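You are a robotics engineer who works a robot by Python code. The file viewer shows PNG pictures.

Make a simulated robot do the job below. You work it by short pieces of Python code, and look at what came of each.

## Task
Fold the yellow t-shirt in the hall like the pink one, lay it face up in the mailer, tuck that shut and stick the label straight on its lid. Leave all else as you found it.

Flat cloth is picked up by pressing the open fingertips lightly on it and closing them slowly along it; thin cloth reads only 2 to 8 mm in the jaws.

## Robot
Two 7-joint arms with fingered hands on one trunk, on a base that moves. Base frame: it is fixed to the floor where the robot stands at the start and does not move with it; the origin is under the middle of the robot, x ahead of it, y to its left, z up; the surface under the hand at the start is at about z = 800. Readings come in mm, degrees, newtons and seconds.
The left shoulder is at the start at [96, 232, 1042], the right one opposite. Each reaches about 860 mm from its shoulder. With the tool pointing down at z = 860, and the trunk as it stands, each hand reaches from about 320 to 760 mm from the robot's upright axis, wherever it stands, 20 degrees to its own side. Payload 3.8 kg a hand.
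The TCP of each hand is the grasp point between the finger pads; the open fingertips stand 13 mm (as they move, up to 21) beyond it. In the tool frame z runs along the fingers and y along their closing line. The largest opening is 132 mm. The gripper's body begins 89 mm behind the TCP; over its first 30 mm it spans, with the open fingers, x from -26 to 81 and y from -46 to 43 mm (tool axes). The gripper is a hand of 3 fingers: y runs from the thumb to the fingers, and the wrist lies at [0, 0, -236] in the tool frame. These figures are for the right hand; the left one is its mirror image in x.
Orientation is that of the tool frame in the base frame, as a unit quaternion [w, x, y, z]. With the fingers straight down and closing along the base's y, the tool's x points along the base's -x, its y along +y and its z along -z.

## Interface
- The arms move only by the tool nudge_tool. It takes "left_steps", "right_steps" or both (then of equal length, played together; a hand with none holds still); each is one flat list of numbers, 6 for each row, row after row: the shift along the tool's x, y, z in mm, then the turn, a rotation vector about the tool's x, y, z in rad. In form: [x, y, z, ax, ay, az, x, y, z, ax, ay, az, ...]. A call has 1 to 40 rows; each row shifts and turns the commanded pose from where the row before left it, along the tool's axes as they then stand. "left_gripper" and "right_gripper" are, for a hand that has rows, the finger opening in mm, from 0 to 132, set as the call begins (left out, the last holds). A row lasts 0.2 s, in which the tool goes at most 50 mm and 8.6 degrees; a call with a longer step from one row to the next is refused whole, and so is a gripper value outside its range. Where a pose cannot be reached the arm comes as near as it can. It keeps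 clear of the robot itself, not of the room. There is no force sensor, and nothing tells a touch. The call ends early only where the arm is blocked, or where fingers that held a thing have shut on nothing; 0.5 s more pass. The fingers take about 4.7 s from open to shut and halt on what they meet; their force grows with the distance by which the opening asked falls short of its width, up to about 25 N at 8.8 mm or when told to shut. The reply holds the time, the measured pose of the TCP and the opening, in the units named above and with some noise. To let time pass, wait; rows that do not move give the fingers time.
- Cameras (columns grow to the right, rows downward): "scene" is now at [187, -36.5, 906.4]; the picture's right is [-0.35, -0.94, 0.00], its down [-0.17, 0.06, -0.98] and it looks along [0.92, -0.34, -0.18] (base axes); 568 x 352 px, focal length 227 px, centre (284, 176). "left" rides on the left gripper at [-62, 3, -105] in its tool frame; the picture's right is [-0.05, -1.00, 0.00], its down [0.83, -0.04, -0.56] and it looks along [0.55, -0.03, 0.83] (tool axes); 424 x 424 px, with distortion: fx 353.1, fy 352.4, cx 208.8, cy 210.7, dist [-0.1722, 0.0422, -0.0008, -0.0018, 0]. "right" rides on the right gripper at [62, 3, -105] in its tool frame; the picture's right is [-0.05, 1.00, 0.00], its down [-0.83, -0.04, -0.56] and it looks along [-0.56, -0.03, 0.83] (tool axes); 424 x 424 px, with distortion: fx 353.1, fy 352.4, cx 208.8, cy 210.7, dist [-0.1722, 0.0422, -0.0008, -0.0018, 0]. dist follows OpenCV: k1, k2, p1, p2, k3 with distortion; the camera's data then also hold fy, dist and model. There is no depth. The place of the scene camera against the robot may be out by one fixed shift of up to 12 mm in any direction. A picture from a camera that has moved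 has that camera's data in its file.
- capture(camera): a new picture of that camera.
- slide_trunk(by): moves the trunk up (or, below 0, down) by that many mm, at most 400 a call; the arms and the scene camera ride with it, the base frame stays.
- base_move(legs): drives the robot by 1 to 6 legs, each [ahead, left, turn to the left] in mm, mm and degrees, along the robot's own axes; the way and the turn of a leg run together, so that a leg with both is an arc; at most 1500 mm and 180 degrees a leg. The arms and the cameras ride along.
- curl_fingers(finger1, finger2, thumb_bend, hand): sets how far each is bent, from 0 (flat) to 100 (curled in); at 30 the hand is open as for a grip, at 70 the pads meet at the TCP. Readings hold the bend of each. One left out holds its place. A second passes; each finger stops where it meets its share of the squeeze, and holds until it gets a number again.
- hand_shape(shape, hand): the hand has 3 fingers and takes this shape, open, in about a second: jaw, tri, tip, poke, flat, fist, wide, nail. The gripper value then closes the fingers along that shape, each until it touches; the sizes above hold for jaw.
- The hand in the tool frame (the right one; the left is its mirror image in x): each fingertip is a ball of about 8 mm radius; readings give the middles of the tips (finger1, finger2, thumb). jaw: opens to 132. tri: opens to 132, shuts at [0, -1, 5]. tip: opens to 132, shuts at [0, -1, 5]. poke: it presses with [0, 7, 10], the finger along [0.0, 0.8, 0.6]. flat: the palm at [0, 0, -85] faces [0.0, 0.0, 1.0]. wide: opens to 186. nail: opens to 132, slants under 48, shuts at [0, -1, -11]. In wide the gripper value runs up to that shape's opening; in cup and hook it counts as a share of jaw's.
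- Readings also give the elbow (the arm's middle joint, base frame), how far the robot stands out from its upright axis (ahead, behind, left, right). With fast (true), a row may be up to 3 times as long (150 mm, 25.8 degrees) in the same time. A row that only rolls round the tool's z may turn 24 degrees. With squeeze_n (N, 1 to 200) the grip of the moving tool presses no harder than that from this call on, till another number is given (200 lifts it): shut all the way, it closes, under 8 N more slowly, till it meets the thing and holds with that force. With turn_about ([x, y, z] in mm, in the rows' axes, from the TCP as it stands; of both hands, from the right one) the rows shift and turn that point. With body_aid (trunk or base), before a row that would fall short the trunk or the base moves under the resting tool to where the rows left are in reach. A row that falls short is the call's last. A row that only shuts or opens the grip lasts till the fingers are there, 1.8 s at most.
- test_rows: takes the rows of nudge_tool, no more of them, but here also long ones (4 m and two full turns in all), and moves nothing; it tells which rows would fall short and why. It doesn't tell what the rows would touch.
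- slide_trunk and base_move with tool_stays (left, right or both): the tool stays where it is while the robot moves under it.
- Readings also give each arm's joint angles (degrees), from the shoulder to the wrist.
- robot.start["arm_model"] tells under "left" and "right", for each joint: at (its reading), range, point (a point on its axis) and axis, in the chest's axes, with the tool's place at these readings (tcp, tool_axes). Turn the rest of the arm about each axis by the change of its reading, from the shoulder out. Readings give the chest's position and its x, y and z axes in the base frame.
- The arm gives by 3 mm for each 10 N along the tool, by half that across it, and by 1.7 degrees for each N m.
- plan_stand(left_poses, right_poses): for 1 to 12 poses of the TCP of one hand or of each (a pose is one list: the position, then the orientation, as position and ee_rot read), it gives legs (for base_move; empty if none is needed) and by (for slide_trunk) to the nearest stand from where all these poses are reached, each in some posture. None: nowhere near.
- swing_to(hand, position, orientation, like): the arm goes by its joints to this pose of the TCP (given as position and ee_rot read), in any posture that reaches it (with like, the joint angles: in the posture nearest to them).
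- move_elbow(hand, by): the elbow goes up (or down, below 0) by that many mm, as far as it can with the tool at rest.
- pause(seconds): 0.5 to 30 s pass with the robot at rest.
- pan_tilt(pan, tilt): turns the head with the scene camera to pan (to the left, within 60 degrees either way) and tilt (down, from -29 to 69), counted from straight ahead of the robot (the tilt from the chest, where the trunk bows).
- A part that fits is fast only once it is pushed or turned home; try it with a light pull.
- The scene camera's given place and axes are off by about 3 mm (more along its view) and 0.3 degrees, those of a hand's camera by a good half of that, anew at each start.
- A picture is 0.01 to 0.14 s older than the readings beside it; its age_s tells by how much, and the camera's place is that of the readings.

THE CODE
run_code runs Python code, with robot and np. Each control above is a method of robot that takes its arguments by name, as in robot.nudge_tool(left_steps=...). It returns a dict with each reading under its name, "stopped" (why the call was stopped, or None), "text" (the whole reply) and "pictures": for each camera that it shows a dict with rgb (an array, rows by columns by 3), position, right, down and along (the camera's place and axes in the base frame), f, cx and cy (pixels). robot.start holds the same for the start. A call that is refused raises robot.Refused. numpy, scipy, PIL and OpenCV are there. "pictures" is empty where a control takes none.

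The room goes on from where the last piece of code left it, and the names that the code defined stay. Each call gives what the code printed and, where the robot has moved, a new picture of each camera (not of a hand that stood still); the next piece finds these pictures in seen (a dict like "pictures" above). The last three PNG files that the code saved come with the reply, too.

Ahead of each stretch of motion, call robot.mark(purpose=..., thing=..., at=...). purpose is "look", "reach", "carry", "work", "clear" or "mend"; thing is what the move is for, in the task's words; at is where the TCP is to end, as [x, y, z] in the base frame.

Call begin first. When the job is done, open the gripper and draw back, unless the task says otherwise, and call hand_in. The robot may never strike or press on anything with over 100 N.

Request:
begin()

```text
The code runs in /workdir/runs/start0.
time_s: 0.0
left_position: [434.5, 54.4, 1023.4]
left_ee_rot: [0.0, 0.004, 1.0, -0.002]
left_gripper_width: 131.7
left_shape: jaw
left_bend: [30.0, 30.0, 30.0]
left_fingertips: [[-12.8, 74.0, 4.2], [11.9, 73.7, 5.0], [-0.4, -75.4, 3.5]]
left_joint angles: [147.5, 56.6, -79.1, 101.2, -58.3, 97.5, -11.4]
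left_elbow: [355.0, 338.0, 1204.0]
right_position: [323.4, -296.1, 1018.1]
right_ee_rot: [-0.003, 0.001, 1.0, 0.003]
right_gripper_width: 131.7
right_shape: jaw
right_bend: [30.0, 30.0, 30.0]
right_fingertips: [[11.9, 73.7, 5.1], [-11.5, 74.2, 5.1], [0.0, -75.3, 4.3]]
right_joint angles: [52.2, 124.7, 13.0, 124.2, -44.0, 97.2, 139.8]
right_elbow: [119.0, -507.0, 1195.9]
trunk travel left (down, up): [-327.0, 155.0]
robot x, y, heading: [0.0, 0.1, 0.3]
stands out: [520.0, 280.0, 400.0, 580.0]
chest position: [50.7, 0.0, 1026.7]
chest axes: [[0.8588, 0.0, -0.5122], [0.0, 1.0, 0.0], [0.5122, 0.0, 0.8588]]
head pan, tilt: [-20.4, 10.5]
at 0 s; pictures: scene, right, left
```

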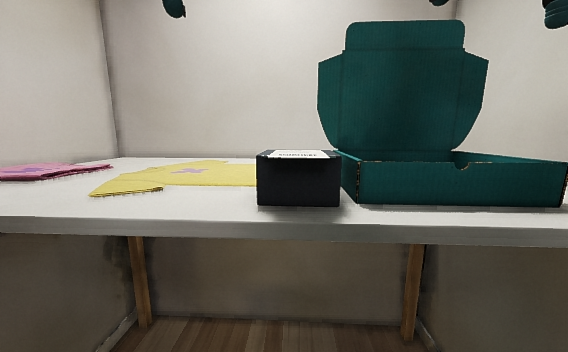

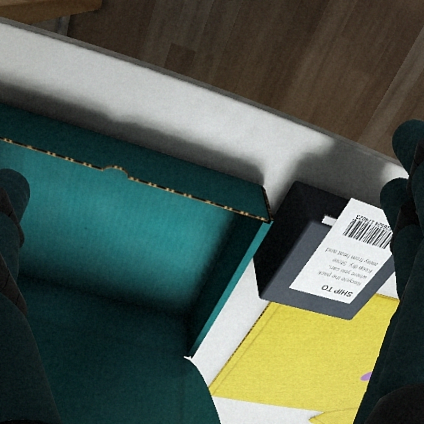

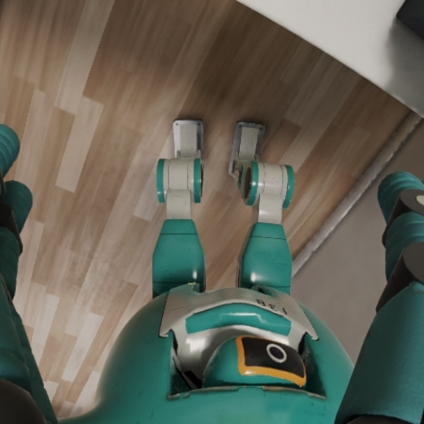

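```python
import json
s=robot.start
for k,v in s.items():
    if k=='pictures':
        for c,p in v.items():
            print(c,{kk:(vv if kk!='rgb' else vv.shape) for kk,vv in p.items()})
    elif k!='text':
        print(k,v)
print([m for m in dir(robot) if not m.startswith('_')])
import os
print(os.listdir('.'))
```

```text
stopped None
time_s 0.0
left_position [434.5, 54.4, 1023.4]
left_ee_rot [0.0, 0.004, 1.0, -0.002]
left_gripper_width 131.7
left_shape jaw
left_bend [30.0, 30.0, 30.0]
left_fingertips [[-12.8, 74.0, 4.2], [11.9, 73.7, 5.0], [-0.4, -75.4, 3.5]]
left_joint angles [147.5, 56.6, -79.1, 101.2, -58.3, 97.5, -11.4]
left_elbow [355.0, 338.0, 1204.0]
right_position [323.4, -296.1, 1018.1]
right_ee_rot [-0.003, 0.001, 1.0, 0.003]
right_gripper_width 131.7
right_shape jaw
right_bend [30.0, 30.0, 30.0]
right_fingertips [[11.9, 73.7, 5.1], [-11.5, 74.2, 5.1], [0.0, -75.3, 4.3]]
right_joint angles [52.2, 124.7, 13.0, 124.2, -44.0, 97.2, 139.8]
right_elbow [119.0, -507.0, 1195.9]
trunk travel left (down, up) [-327.0, 155.0]
robot x, y, heading [0.0, 0.1, 0.3]
stands out [520.0, 280.0, 400.0, 580.0]
chest position [50.7, 0.0, 1026.7]
chest axes [[0.8588, 0.0, -0.5122], [0.0, 1.0, 0.0], [0.5122, 0.0, 0.8588]]
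head pan, tilt [-20.4, 10.5]
scene {'position': array([187. , -36.5, 906.4]), 'right': array([-0.3488, -0.9372,  0.    ]), 'down': array([-0.1704,  0.0634, -0.9833]), 'along': array([ 0.9216, -0.343 , -0.1818]), 'f': 226.8, 'cx': 284.0, 'cy': 176.0, 'age_s': 0.022, 'rgb': (352, 568, 3)}
right {'position': array([ 261.9, -293.5, 1124.2]), 'right': array([0.0552, 0.9984, 0.005 ]), 'down': array([ 0.8329, -0.0489,  0.5512]), 'along': array([ 0.5506, -0.0262, -0.8344]), 'f': 353.1, 'cx': 208.8, 'cy': 210.7, 'fy': 352.4, 'dist': array([-0.1722,  0.0422, -0.0008, -0.0018,  0.    ]), 'model': 'radial', 'age_s': 0.032, 'rgb': (424, 424, 3)}
left {'position': array([ 495.5,   57.8, 1127.7]), 'right': array([ 0.0418, -0.9992,  0.004 ]), 'down': array([-0.8308, -0.0326,  0.5558]), 'along': array([-0.5551, -0.0265, -0.8313]), 'f': 353.1, 'cx': 208.8, 'cy': 210.7, 'fy': 352.4, 'dist': array([-0.1722,  0.0422, -0.0008, -0.0018,  0.    ]), 'model': 'radial', 'age_s': 0.04, 'rgb': (424, 424, 3)}
arm_model {'left': {'at': [147.51, 56.59, -79.11, 101.17, -58.34, 97.48, -11.35], 'range': [[-66.0, 170.0], [-23.0, 147.0], [-147.0, 147.0], [2.0, 144.0], [-164.0, 164.0], [-115.0, 115.0], [-172.0, 172.0]], 'point': [[20.0, 173.9, 0.0], [31.0, 231.8, 35.9], [71.1, 271.8, 114.3], [170.0, 338.3, 308.2], [191.8, 252.4, 354.0], [210.3, 55.4, 396.7], [238.5, 55.2, 349.4]], 'axis': [[0.0, -0.9553, -0.2955], [-0.8435, -0.1587, 0.5132], [-0.4151, -0.4137, -0.8103], [0.8927, -0.0134, -0.4505], [-0.0918, 0.9732, -0.2108], [0.8441, 0.1884, 0.502], [-0.5118, 0.0041, 0.8591]], 'slides': [False, False, False, False, False, False, False], 'tcp': [331.3, 54.5, 193.6], 'tool_axes': [[-0.8591, 0.0086, -0.5118], [0.0095, 1.0, 0.0009], [0.5118, -0.0041, -0.8591]]}, 'right': {'at': [52.22, 124.71, 13.0, 124.24, -43.96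, 97.21, 139.77], 'range': [[-66.0, 170.0], [-23.0, 147.0], [-147.0, 147.0], [2.0, 144.0], [-164.0, 164.0], [-115.0, 115.0], [-172.0, 172.0]], 'point': [[20.0, -173.9, 0.0], [36.1, -240.6, 7.5], [13.1, -323.4, 51.8], [-27.9, -506.9, 180.1], [19.8, -450.4, 247.0], [118.3, -297.5, 335.6], [146.3, -297.2, 288.2]], 'axis': [[0.0, -0.9553, 0.2955], [-0.6126, -0.2336, -0.7551], [-0.2379, -0.8565, 0.458], [-0.8722, 0.3959, 0.2873], [0.4872, 0.7556, 0.4378], [-0.6582, 0.6472, -0.3846], [0.5083, 0.0052, -0.8612]], 'slides': [False, False, False, False, False, False, False], 'tcp': [238.5, -296.3, 132.0], 'tool_axes': [[-0.8612, 0.0018, -0.5083], [-0.0011, 1.0, 0.0054], [0.5083, 0.0052, -0.8612]]}}
['Refused', 'start']
['now.json', '.link', '.new', '.mark', '.shown', 'printed.txt', 'pics']
at 0 s; pictures: none, as the robot has not moved
```

```python
import cv2, numpy as np
from PIL import Image
from scipy.spatial.transform import Rotation as Rot
np.set_printoptions(precision=1,suppress=True,linewidth=150)
def ray(p,u,v):
    if 'dist' in p and p.get('dist') is not None:
        K=np.array([[p['f'],0,p['cx']],[0,p['fy'],p['cy']],[0,0,1]])
        x,y=cv2.undistortPoints(np.array([[[u,v]]],float),K,np.array(p['dist'],float))[0,0]
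    else:
        x,y=(u-p['cx'])/p['f'],(v-p['cy'])/p['f']
    d=np.array(p['right'])*x+np.array(p['down'])*y+np.array(p['along'])
    return np.array(p['position'],float),d/np.linalg.norm(d)
def onz(p,u,v,z):
    o,d=ray(p,u,v); return o+d*(z-o[2])/d[2]
def proj(p,P):
    P=np.atleast_2d(np.array(P,float))-np.array(p['position'])
    X=np.stack([P@p['right'],P@p['down'],P@p['along']],1)
    x=X[:,0]/X[:,2];y=X[:,1]/X[:,2]
    if 'dist' in p and p.get('dist') is not None:
        k1,k2,p1,p2,k3=p['dist'];r2=x*x+y*y;g=1+k1*r2+k2*r2*r2+k3*r2**3
        x,y=x*g+2*p1*x*y+p2*(r2+2*x*x),y*g+p1*(r2+2*y*y)+2*p2*x*y
        return np.stack([x*p['f']+p['cx'],y*p['fy']+p['cy']],1)
    return np.stack([x*p['f']+p['cx'],y*p['f']+p['cy']],1)
def tri(obs):
    A=np.zeros((3,3));b=np.zeros(3)
    R=[ray(*o) for o in obs]
    for o,d in R:
        M=np.eye(3)-np.outer(d,d);A+=M;b+=M@o
    X=np.linalg.solve(A,b)
    return X,[round(float(np.linalg.norm(np.cross(X-o,d))),1) for o,d in R]
def zoom(p,box=None,s=3,name='z.png',pts=None,grid=True,gain=1.0,gamma=1.0):
    im=p['rgb']; H,W=im.shape[:2]
    x0,y0,x1,y1=box if box else (0,0,W,H)
    c=im[y0:y1,x0:x1].astype(np.float32)
    c=np.clip(255*(c*gain/255)**gamma,0,255).astype(np.uint8)
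    c=cv2.resize(c,None,fx=s,fy=s,interpolation=cv2.INTER_CUBIC)
    c=np.ascontiguousarray(c)
    if grid:
        st=20 if s>=4 else 50
        if s>=8: st=10
        for x in range((x0//st+1)*st,x1,st):
            X=int((x-x0+.5)*s);cv2.line(c,(X,0),(X,8),(255,0,0),1);cv2.putText(c,str(x),(X-12,20),0,0.4,(255,0,0),1)
        for y in range((y0//st+1)*st,y1,st):
            Y=int((y-y0+.5)*s);cv2.line(c,(0,Y),(8,Y),(255,0,0),1);cv2.putText(c,str(y),(10,Y+4),0,0.4,(255,0,0),1)
    if pts is not None:
        for (u,v) in pts:
            cv2.circle(c,(int((u-x0+.5)*s),int((v-y0+.5)*s)),3,(255,0,255),-1)
    Image.fromarray(c).save(name)
P0=robot.start['pictures']
sc=P0['scene']
for n,(u,v) in dict(edgeL=(0,217),edgeR=(567,228),backL=(118,157),boxFL=(358,204),boxFR=(565,208),standL=(257,206),standR=(340,207),sleeve=(89,195),sl2=(163,190),pink=(0,180),pink2=(113,167)).items():
    print(n,onz(sc,u,v,800))
zoom(sc,s=3,name='a.png',gamma=0.7);zoom(P0['right'],s=3,name='b.png',gamma=0.7)
```

```text
edgeL [579.9 212.7 800. ]
edgeR [ 303.9 -427.8  800. ]
backL [1461.7  324.8  800. ]
boxFL [ 463.1 -261.4  800. ]
boxFR [ 341.5 -532.8  800. ]
standL [ 507.9 -112.6  800. ]
standR [ 460.3 -226.9  800. ]
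sleeve [673.2 152.  800. ]
sl2 [668.4  34.1 800. ]
pink [911.2 407.9 800. ]
pink2 [1074.8  232.6  800. ]
at 0 s; pictures: a.png, b.png
```

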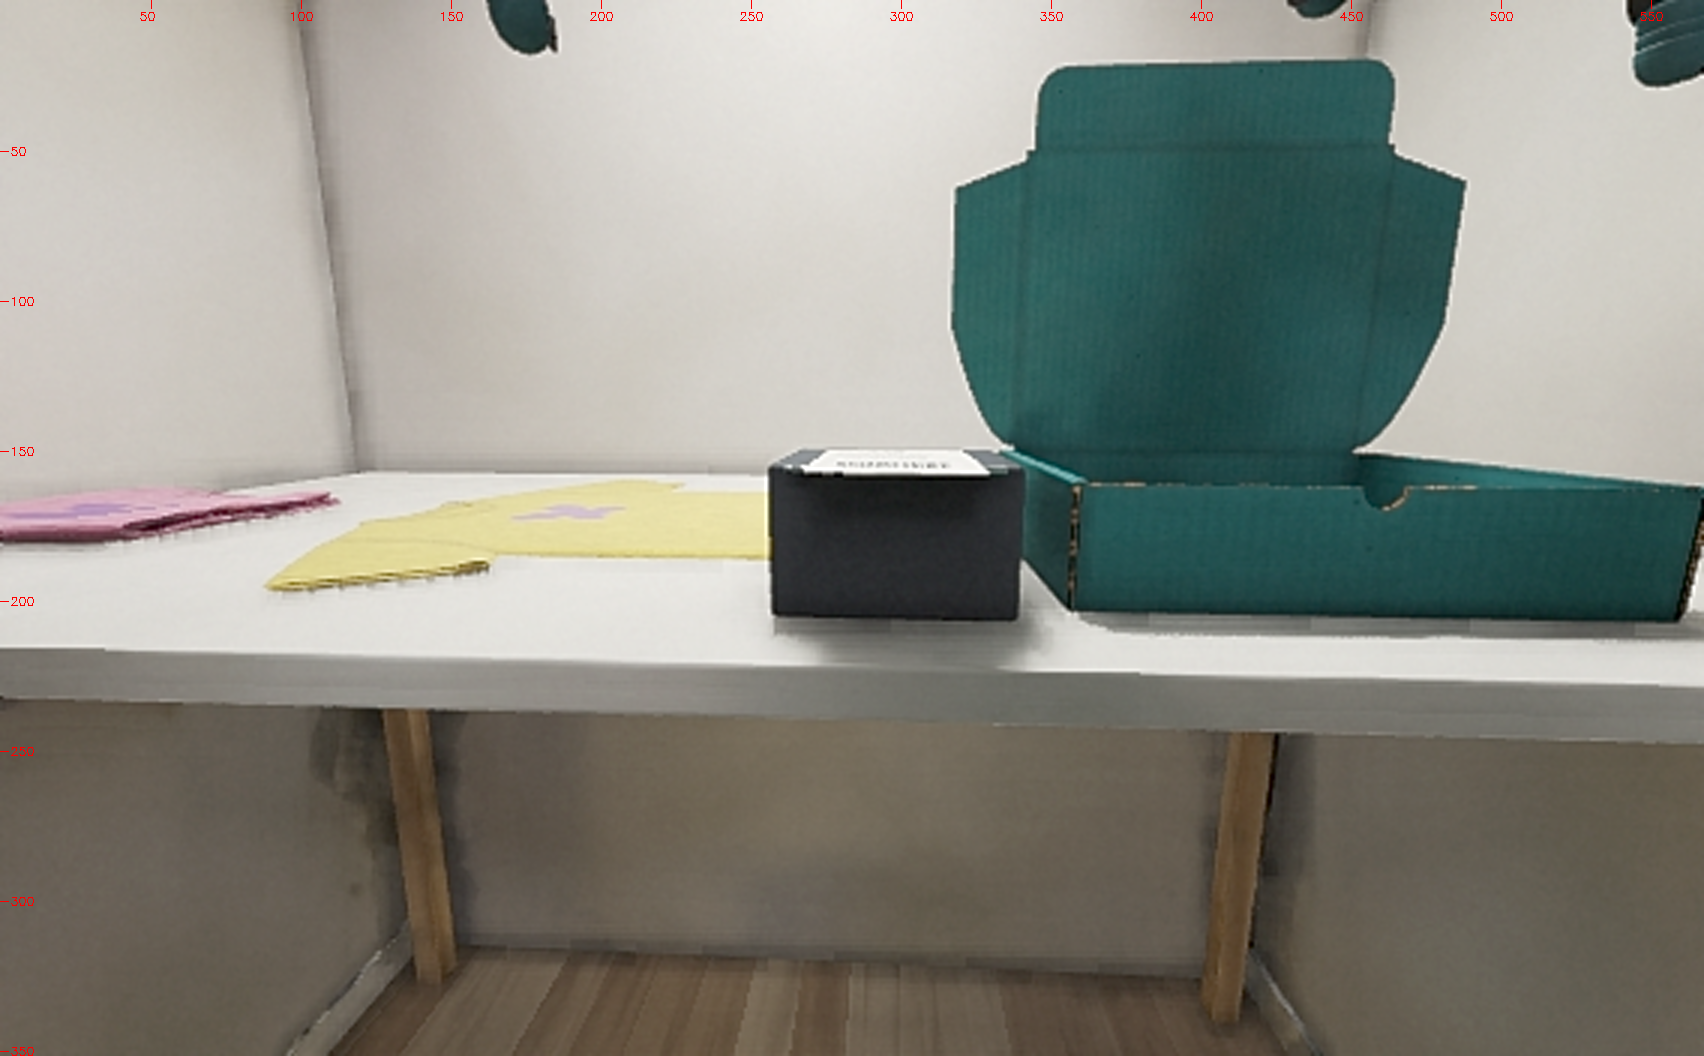

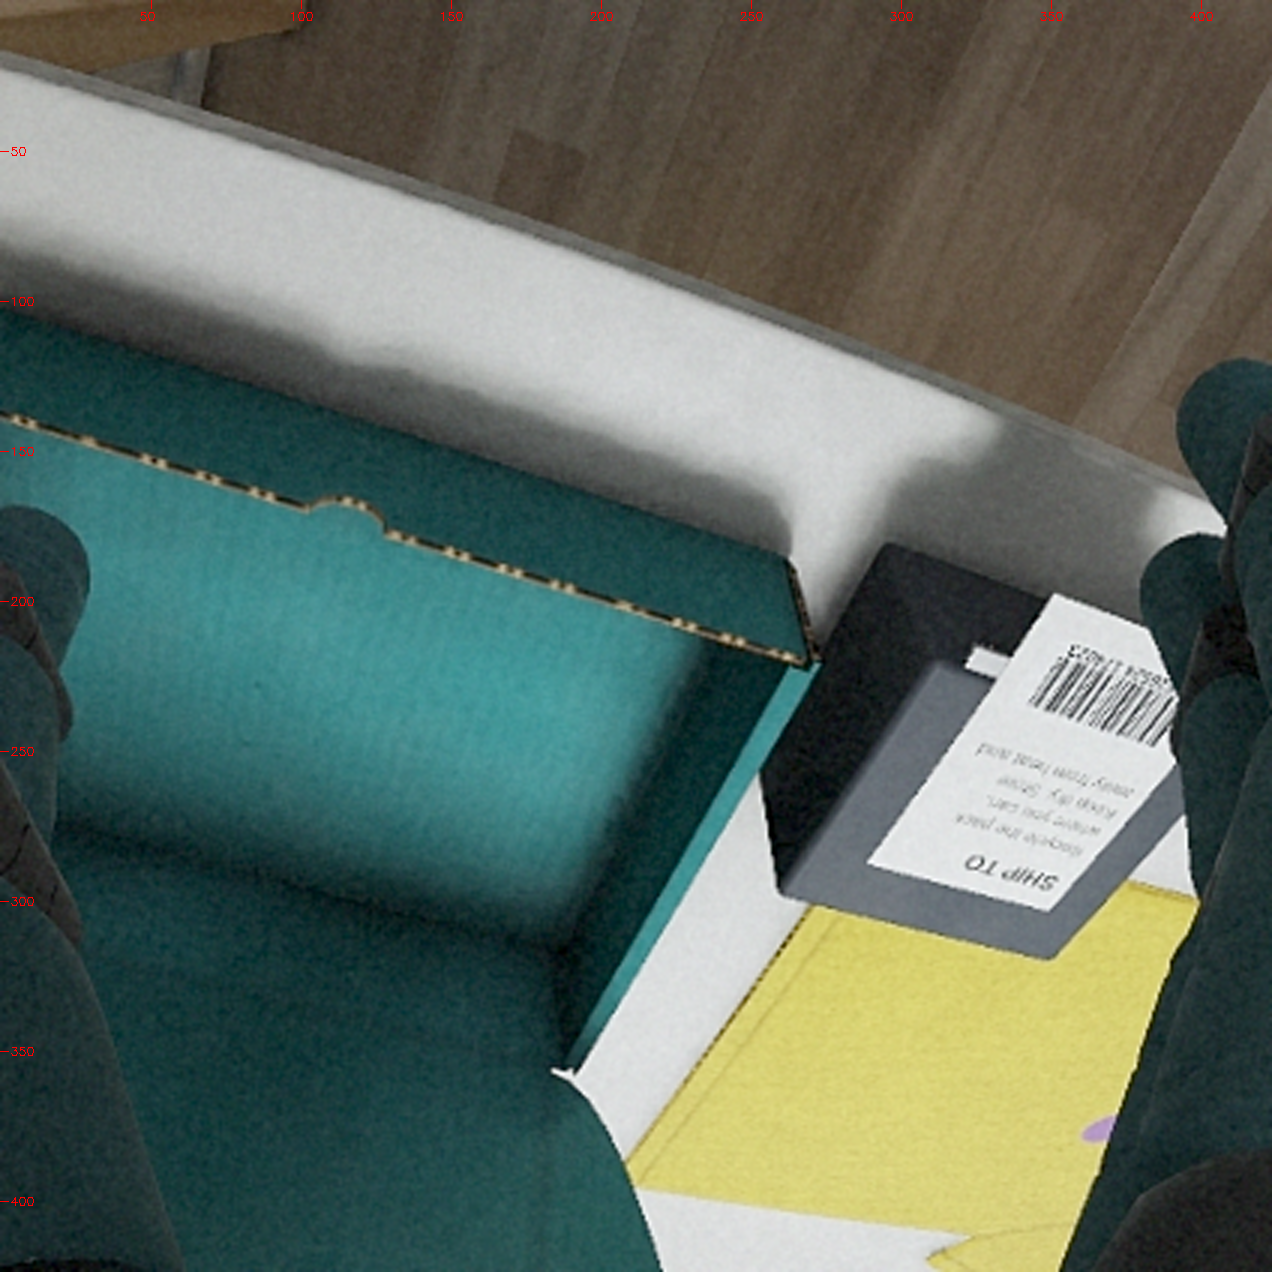

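```python
rr=P0['right']
for n,a,b in [('boxFLb',(357,203),(263.3,186)),('boxFLt',(358,161.5),(270,221)),('standFRb',(339.3,206),(296,181)),('standFRt',(341,156.5),(311,219.5)),('notch',(461,169.5),(115,166)),('hingeL',(337,150),(190,356))]:
    print(n,*tri([(sc,*a),(rr,*b)]))
robot.mark(purpose='look',thing='yellow t-shirt and pink t-shirt',at=[434,54,1178])
r=robot.slide_trunk(by=155)
print(r['text'])
r=robot.pan_tilt(pan=-3,tilt=25)
print(r['text'])
```

```text
boxFLb [ 443.9 -245.   808.4] [0.9, 0.9]
boxFLt [ 447.4 -246.1  867.4] [1.9, 1.9]
standFRb [ 439.  -211.5  809.4] [0.7, 0.7]
standFRt [ 440.6 -212.1  876.7] [1.1, 1.1]
notch [ 390.9 -377.4  857.2] [2.9, 2.9]
hingeL [ 642.  -336.9  870.4] [0.9, 0.9]
time_s: 2.5
left_position: [436.6, 54.0, 1174.6]
left_ee_rot: [-0.004, 0.003, 1.0, -0.003]
left_gripper_width: 131.7
left_shape: jaw
left_bend: [30.0, 30.0, 30.0]
left_fingertips: [[-12.8, 74.0, 4.2], [11.9, 73.7, 5.0], [-0.4, -75.4, 3.5]]
left_joint angles: [111.0, 43.5, -64.1, 85.8, -70.7, 106.2, -19.4]
left_elbow: [316.9, 313.1, 1319.0]
right_position: [325.5, -296.1, 1171.1]
right_ee_rot: [-0.004, 0.002, 1.0, 0.002]
right_gripper_width: 131.7
right_shape: jaw
right_bend: [30.0, 30.0, 30.0]
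right_fingertips: [[11.9, 73.7, 5.1], [-11.5, 74.2, 5.1], [0.0, -75.3, 4.3]]
right_joint angles: [3.6, 147.0, 15.5, 111.6, -33.5, 77.0, 116.1]
right_elbow: [53.1, -410.7, 1453.0]
trunk travel left (down, up): [-482.0, 0.0]
robot x, y, heading: [0.2, 0.1, 0.3]
stands out: [530.0, 280.0, 380.0, 490.0]
chest position: [-15.8, -0.2, 1182.7]
chest axes: [[0.9921, 0.0001, -0.1256], [-0.0001, 1.0, 0.0001], [0.1256, -0.0001, 0.9921]]
head pan, tilt: [-20.4, 10.5]
time_s: 3.7
left_position: [434.6, 54.2, 1177.3]
left_ee_rot: [-0.001, 0.004, 1.0, -0.003]
left_gripper_width: 131.7
left_shape: jaw
left_bend: [30.0, 30.0, 30.0]
left_fingertips: [[-12.8, 74.0, 4.2], [11.9, 73.7, 5.0], [-0.4, -75.4, 3.5]]
left_joint angles: [111.1, 43.6, -64.1, 85.9, -70.7, 106.2, -19.3]
left_elbow: [317.1, 313.1, 1319.9]
right_position: [323.3, -296.3, 1172.6]
right_ee_rot: [-0.003, 0.003, 1.0, 0.001]
right_gripper_width: 131.7
right_shape: jaw
right_bend: [30.0, 30.0, 30.0]
right_fingertips: [[11.9, 73.7, 5.1], [-11.5, 74.2, 5.1], [0.0, -75.3, 4.3]]
right_joint angles: [3.8, 147.0, 15.5, 111.7, -33.6, 77.0, 116.2]
right_elbow: [52.0, -411.9, 1452.9]
trunk travel left (down, up): [-482.0, 0.0]
robot x, y, heading: [0.0, 0.1, 0.3]
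stands out: [520.0, 280.0, 380.0, 490.0]
chest position: [-17.5, -0.1, 1183.0]
chest axes: [[0.9924, 0.0, -0.1233], [0.0, 1.0, 0.0], [0.1233, 0.0, 0.9924]]
head pan, tilt: [-3.0, 25.0]
at 4 s; pictures: scene, right, left
```

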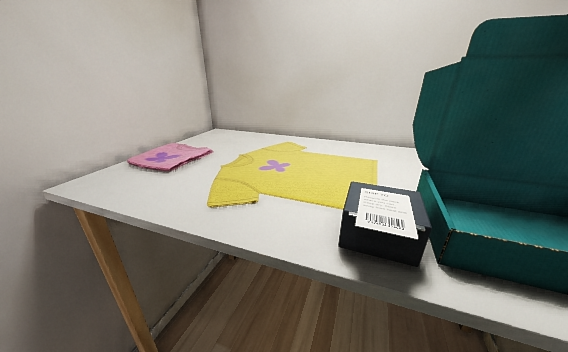

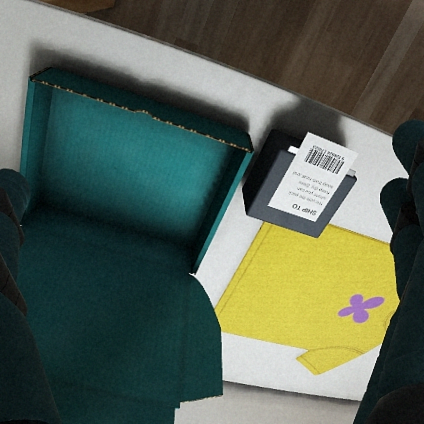

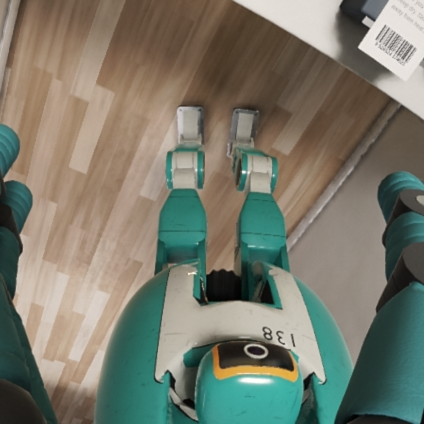

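```python
P1=dict(seen)
for c,p in P1.items(): print(c,{kk:vv for kk,vv in p.items() if kk!='rgb'})
zoom(P1['scene'],(100,120,400,230),s=6,name='a.png')
zoom(P1['right'],s=3,name='b.png',gamma=0.7)
zoom(P1['scene'],(320,0,568,320),s=4,name='c.png',gamma=0.7)
```

```text
scene {'position': array([ 211.1,   -5.3, 1070.8]), 'right': array([-0.1, -1. ,  0. ]), 'down': array([-0.4,  0. , -0.9]), 'along': array([ 0.9, -0. , -0.4]), 'f': 226.8, 'cx': 284.0, 'cy': 176.0, 'age_s': 0.045}
right {'position': array([ 261.8, -293. , 1278.6]), 'right': array([0.1, 1. , 0. ]), 'down': array([ 0.8, -0. ,  0.6]), 'along': array([ 0.6, -0. , -0.8]), 'f': 353.1, 'cx': 208.8, 'cy': 210.7, 'fy': 352.4, 'dist': array([-0.2,  0. , -0. , -0. ,  0. ]), 'model': 'radial', 'age_s': 0.022}
left {'position': array([ 495.4,   57.6, 1281.6]), 'right': array([ 0., -1.,  0.]), 'down': array([-0.8, -0. ,  0.6]), 'along': array([-0.6, -0. , -0.8]), 'f': 353.1, 'cx': 208.8, 'cy': 210.7, 'fy': 352.4, 'dist': array([-0.2,  0. , -0. , -0. ,  0. ]), 'model': 'radial', 'age_s': 0.03}
at 4 s; pictures: a.png, b.png, c.png
```

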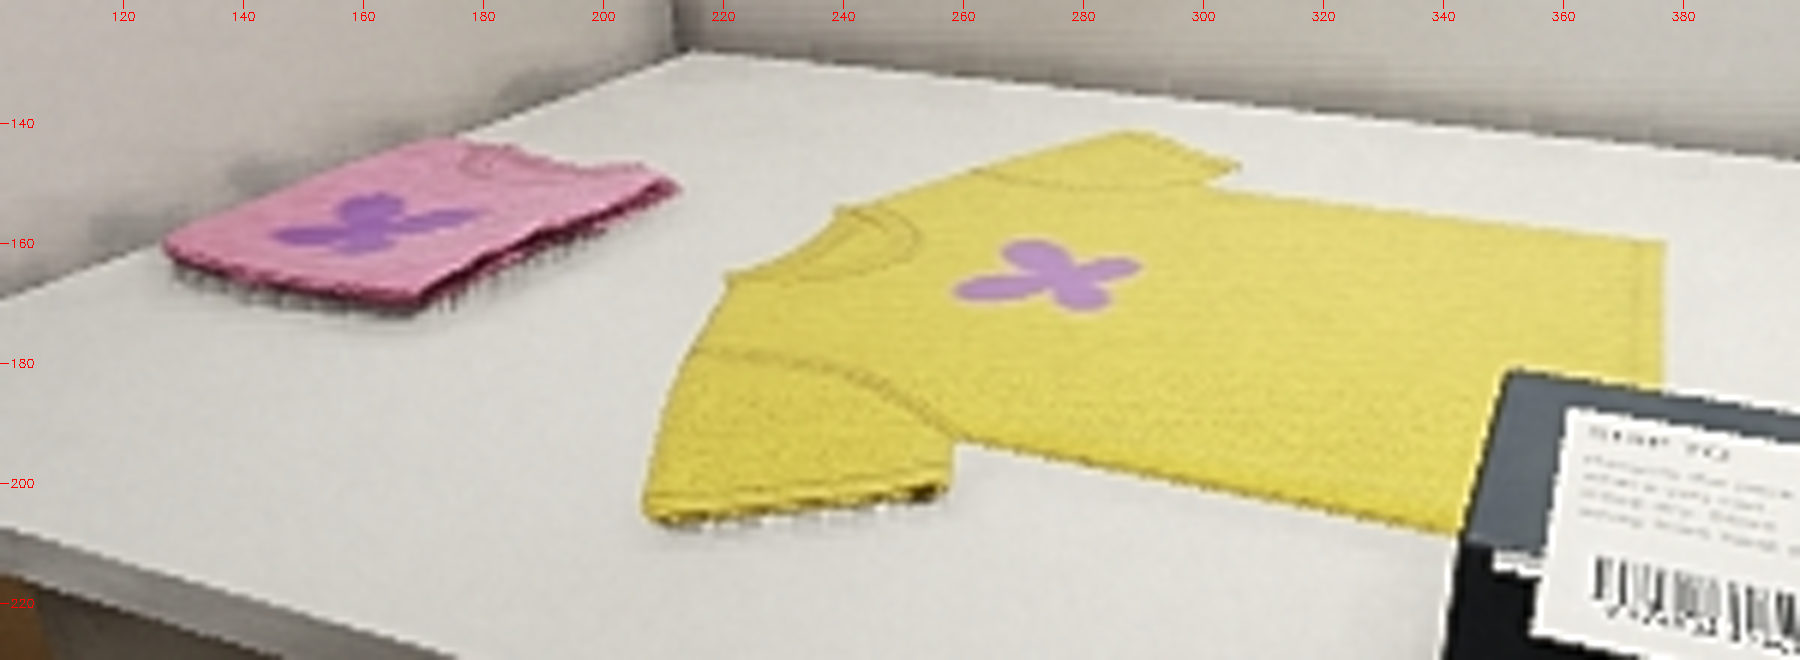

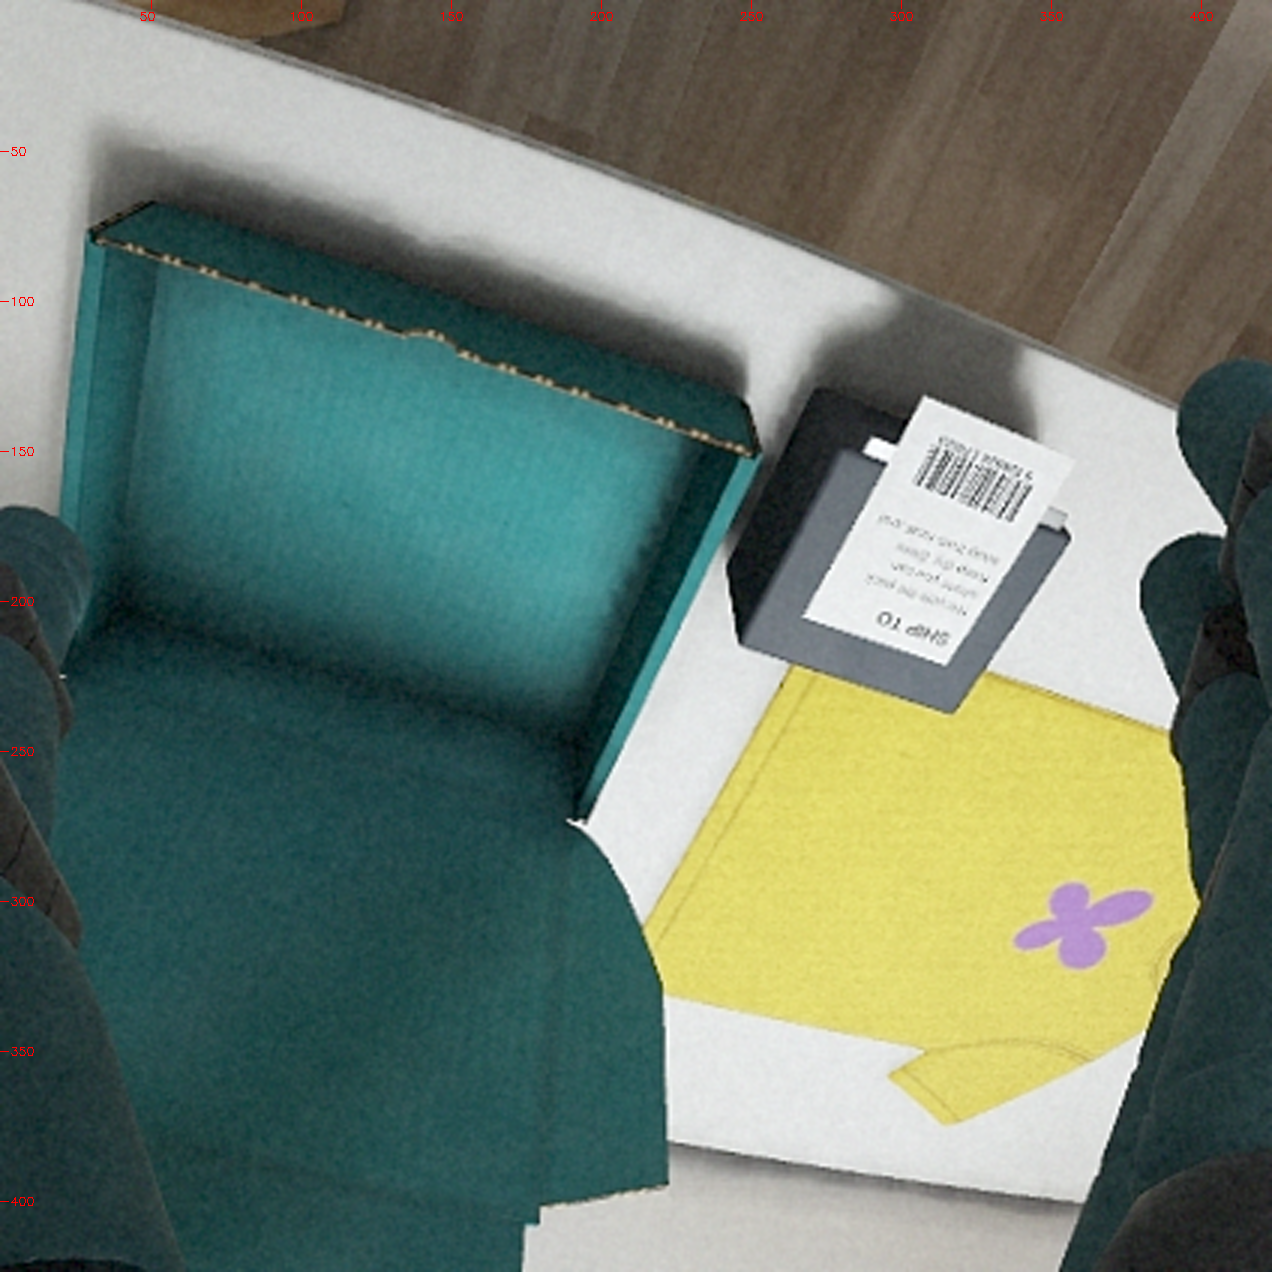

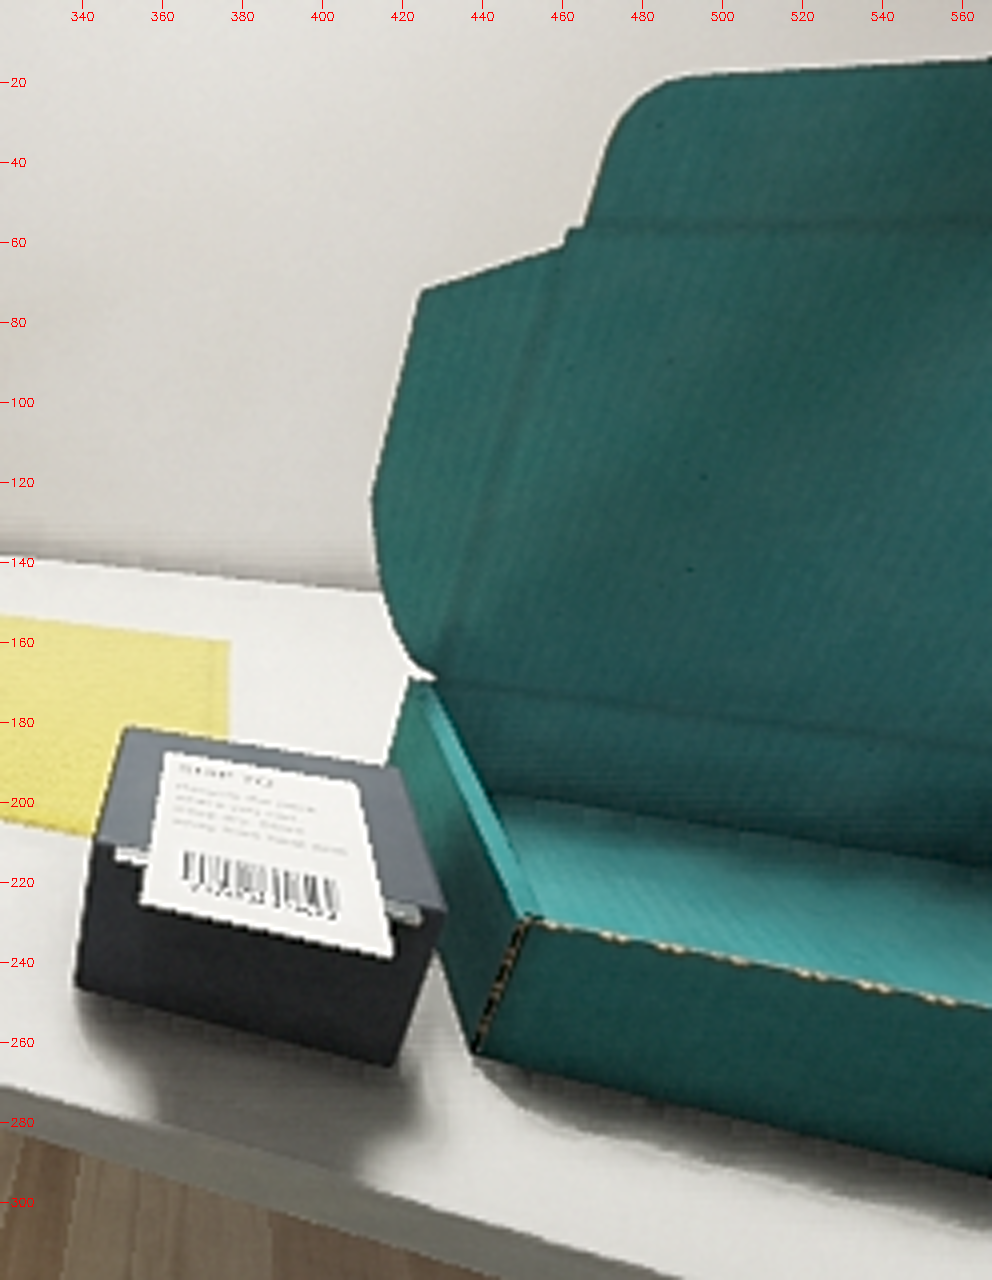

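```python
from scipy.optimize import least_squares
s0,r0,s1,r1=P0['scene'],P0['right'],P1['scene'],P1['right']
C={'s0':s0,'r0':r0,'s1':s1,'r1':r1}
obs={'boxFLb':dict(s0=(357,203),r0=(263.3,186),s1=(438.5,263),r1=(248.5,133)),
'standFRb':dict(s0=(339.3,206),r0=(296,181),s1=(417.5,266),r1=(272,129)),
'standFLb':dict(s0=(257,204.5),s1=(338.5,246)),
'standBRt':dict(r0=(259.5,297),r1=(246,214),s1=(419,191.5)),
'standBLt':dict(r0=(350.5,319.5),r1=(317,237.5),s1=(350.5,181)),
'labBR':dict(r0=(288.5,287.5),r1=(267,205),s1=(407.5,195)),
'labBL':dict(r0=(349.5,303.5),r1=(316,221),s1=(360.5,187.5)),
'labFR':dict(r0=(351.5,197.5),r1=(307.5,131.5),s1=(417.5,239),s0=(329.5,158)),
'labFL':dict(r1=(358,153.5),s1=(354,225),s0=(267.5,157.5)),
'slvF1':dict(r1=(296,358.5),s1=(306.5,147)),
'slvF2':dict(r1=(315.5,374.5),s1=(289,141)),
'slvN1':dict(s0=(88,195),s1=(206.5,205)),
'slvN2':dict(s0=(163,187.5),s1=(257.5,200)),
'boxFLt':dict(s0=(358.5,161.5),r0=(270,221.5),s1=(451,228.5),r1=(251,151)),
'boxFRb':dict(s0=(560,207),r1=(51,67)),
'boxFRt':dict(s0=(567,162.5),r1=(30.5,78.5)),
'hingeL':dict(s0=(337,149.5),r0=(185,357),s1=(428.5,169),r1=(190,273)),
'lidL':dict(s0=(342.5,50),s1=(461,57),r1=(179.5,407)),
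'wingL':dict(s0=(318.5,62),s1=(425,72),r1=(222.5,394.5)),
}
for n,o in obs.items():
    print(n,*tri([(C[c],*uv) for c,uv in o.items()]))
names=list(obs)
X0=np.array([tri([(C[c],*uv) for c,uv in obs[n].items()])[0] for n in names])
def res(x):
    sh=x[:3];X=x[3:].reshape(-1,3);e=[]
    for n,P in zip(names,X):
        for c,uv in obs[n].items():
            e+=list((proj(C[c],P-(sh if c[0]=='s' else 0))[0]-uv)/0.7)
    return np.r_[e,sh/8]
so=least_squares(res,np.r_[0,0,0,X0.ravel()])
print(so.x[:3],np.abs(so.fun).max())
for n,P in zip(names,so.x[3:].reshape(-1,3)):print(n,P)
```

```text
boxFLb [ 445.  -245.8  809.9] [1.6, 2.4, 4.3, 1.5]
standFRb [ 440.7 -212.3  810.2] [1.0, 2.4, 4.5, 1.9]
standFLb [ 499.5 -111.   805.1] [0.3, 0.3]
standBRt [ 535.3 -255.2  879.7] [3.1, 2.3, 5.1]
standBLt [ 582.  -150.7  880. ] [2.9, 2.1, 4.3]
labBR [ 521.4 -226.9  881.6] [2.9, 2.6, 5.2]
labBL [ 550.6 -157.9  882.8] [2.8, 1.4, 4.2]
labFR [ 419.3 -180.9  879.8] [2.0, 1.8, 4.2, 1.3]
labFL [ 451.7 -112.9  880. ] [2.3, 3.6, 1.7]
slvF1 [ 991.9 -129.3  817.1] [3.2, 3.2]
slvF2 [1070.6  -71.6  817.4] [3.2, 3.2]
slvN1 [634.7 138.9 808.5] [0.5, 0.5]
slvN2 [648.5  30.9 809.1] [0.1, 0.1]
boxFLt [ 447.6 -247.7  869.7] [2.3, 2.5, 5.2, 3.2]
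boxFRb [ 334.9 -504.7  806.2] [2.4, 2.4]
boxFRt [ 336.8 -505.2  868.4] [3.5, 3.5]
hingeL [ 647.4 -343.1  871.8] [1.9, 2.3, 4.1, 1.4]
lidL [ 651.1 -346.8 1089.8] [0.8, 2.9, 2.2]
wingL [ 670.2 -298.6 1065.5] [0.8, 2.6, 1.9]
[-7.8  5.4 -4.5] 1.7086320481519124
boxFLb [ 446.  -245.6  802.2]
standFRb [ 441.8 -211.3  802.3]
standFLb [ 491.6 -105.6  800.7]
standBRt [ 538.8 -255.1  872.6]
standBLt [ 586.8 -148.5  872.9]
labBR [ 524.7 -226.3  874.5]
labBL [ 555.1 -156.   875.5]
labFR [ 420.  -179.5  873.9]
labFL [ 452.7 -110.3  872.9]
slvF1 [1006.6 -127.2  805.8]
slvF2 [1087.8  -68.1  805.8]
slvN1 [627.1 144.2 803.9]
slvN2 [640.7  36.2 804.6]
boxFLt [ 448.5 -247.5  863.7]
boxFRb [ 332.9 -508.6  799.6]
boxFRt [ 335.1 -508.9  863. ]
hingeL [ 650.6 -344.1  866.7]
lidL [ 652.2 -347.7 1087.5]
wingL [ 672.3 -299.  1062.8]
at 4 s; pictures: none, as the robot has not moved
```

```python
SH=so.x[:3].copy()
def fix(p,c='scene'):
    q=dict(p)
    if 'dist' not in p or p.get('dist') is None: q['position']=np.array(p['position'])+SH
    return q
ZT=801.
for c,uv in [(s1,(43,192)),(s1,(320,272)),(s1,(567,325)),(s1,(214,128)),(s1,(412,147)),(r1,(30,1)),(r1,(390,136))]:
    print(onz(fix(c),*uv,ZT))
a=onz(fix(s1),43,192,ZT);b=onz(fix(r1),30,2,ZT);print(np.degrees(np.arctan2(*(a-b)[:2])))
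TH=np.radians(-23.5)
def setframe(th):
    global TH,EA,EB,RT
    TH=th;EA=np.array([np.cos(th),np.sin(th),0]);EB=np.array([-np.sin(th),np.cos(th),0]);RT=np.stack([EA,EB,[0,0,1.]],1)
setframe(TH)
def T(P): return np.array(P,float)@RT      # base -> table axes (a ahead, b left)
def B(P): return np.array(P,float)@RT.T
def top(p,z=ZT,a=(350,1150),b=(-450,850),s=1.3,name='t.png',gamma=1.0,step=50,pts=None):
    p=fix(p)
    W=int((b[1]-b[0])*s);H=int((a[1]-a[0])*s)
    bb,aa=np.meshgrid(b[1]-np.arange(W)/s,a[1]-np.arange(H)/s)
    P=B(np.stack([aa.ravel(),bb.ravel(),np.full(aa.size,z)],1))
    uv=proj(p,P).astype(np.float32)
    Q=P-p['position'];dz=Q@p['along'];r2=((Q@p['right'])**2+(Q@p['down'])**2)/dz**2
    uv[(dz<=0)|((r2>1.3)&('dist' in p))]=-10
    im=cv2.remap(p['rgb'],uv[:,0].reshape(H,W),uv[:,1].reshape(H,W),cv2.INTER_CUBIC)
    im=np.ascontiguousarray((255*(im/255.)**gamma).astype(np.uint8))
    ov=im.copy()
    for x in range(int(np.ceil(a[0]/step))*step,int(a[1]),step):
        Y=int((a[1]-x)*s);cv2.line(ov,(0,Y),(W,Y),(0,0,255),1);cv2.putText(im,str(x),(2,Y-2),0,0.45,(255,0,0),1);cv2.putText(ov,str(x),(2,Y-2),0,0.45,(255,0,0),1)
    for y in range(int(np.ceil(b[0]/step))*step,int(b[1]),step):
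        X=int((b[1]-y)*s);cv2.line(ov,(X,0),(X,H),(0,0,255),1);cv2.putText(im,str(y),(X+2,12),0,0.45,(255,0,0),1);cv2.putText(ov,str(y),(X+2,12),0,0.45,(255,0,0),1)
    im=cv2.addWeighted(im,0.75,ov,0.25,0)
    if pts is not None:
        for q in pts: cv2.circle(im,(int((b[1]-q[1])*s),int((a[1]-q[0])*s)),3,(255,0,0),-1)
    if name: Image.fromarray(im).save(name)
    return im
top(s1,z=805,name='a.png',a=(350,1250));top(r1,z=805,name='b.png',a=(350,1250))
for n,P in zip(names,so.x[3:].reshape(-1,3)):print(n,T(P))
```

```text
[710.8 553.9 801. ]
[439.7 -64.5 801. ]
[ 350.  -333.2  801. ]
[1365.   294.9  801. ]
[1007.6 -530.7  801. ]
[ 248.2 -515.4  801. ]
[458.9 -31.2 801. ]
23.33493171606437
boxFLb [507.  -47.4 802.2]
standFRb [489.4 -17.6 802.3]
standFLb [492.9  99.2 800.7]
standBRt [595.8 -19.1 872.6]
standBLt [597.3  97.8 872.9]
labBR [571.4   1.8 874.5]
labBL [571.2  78.3 875.5]
labFR [456.8   2.8 873.9]
labFL [459.1  79.4 872.9]
slvF1 [973.8 284.8 805.8]
slvF2 [1024.7  371.3  805.8]
slvN1 [517.6 382.3 803.9]
slvN2 [573.1 288.7 804.6]
boxFLt [509.9 -48.2 863.7]
boxFRb [ 508.1 -333.6  799.6]
boxFRt [ 510.3 -333.   863. ]
hingeL [733.9 -56.1 866.7]
lidL [ 736.7  -58.8 1087.5]
wingL [ 735.8   -6.2 1062.8]
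at 4 s; pictures: a.png, b.png
```

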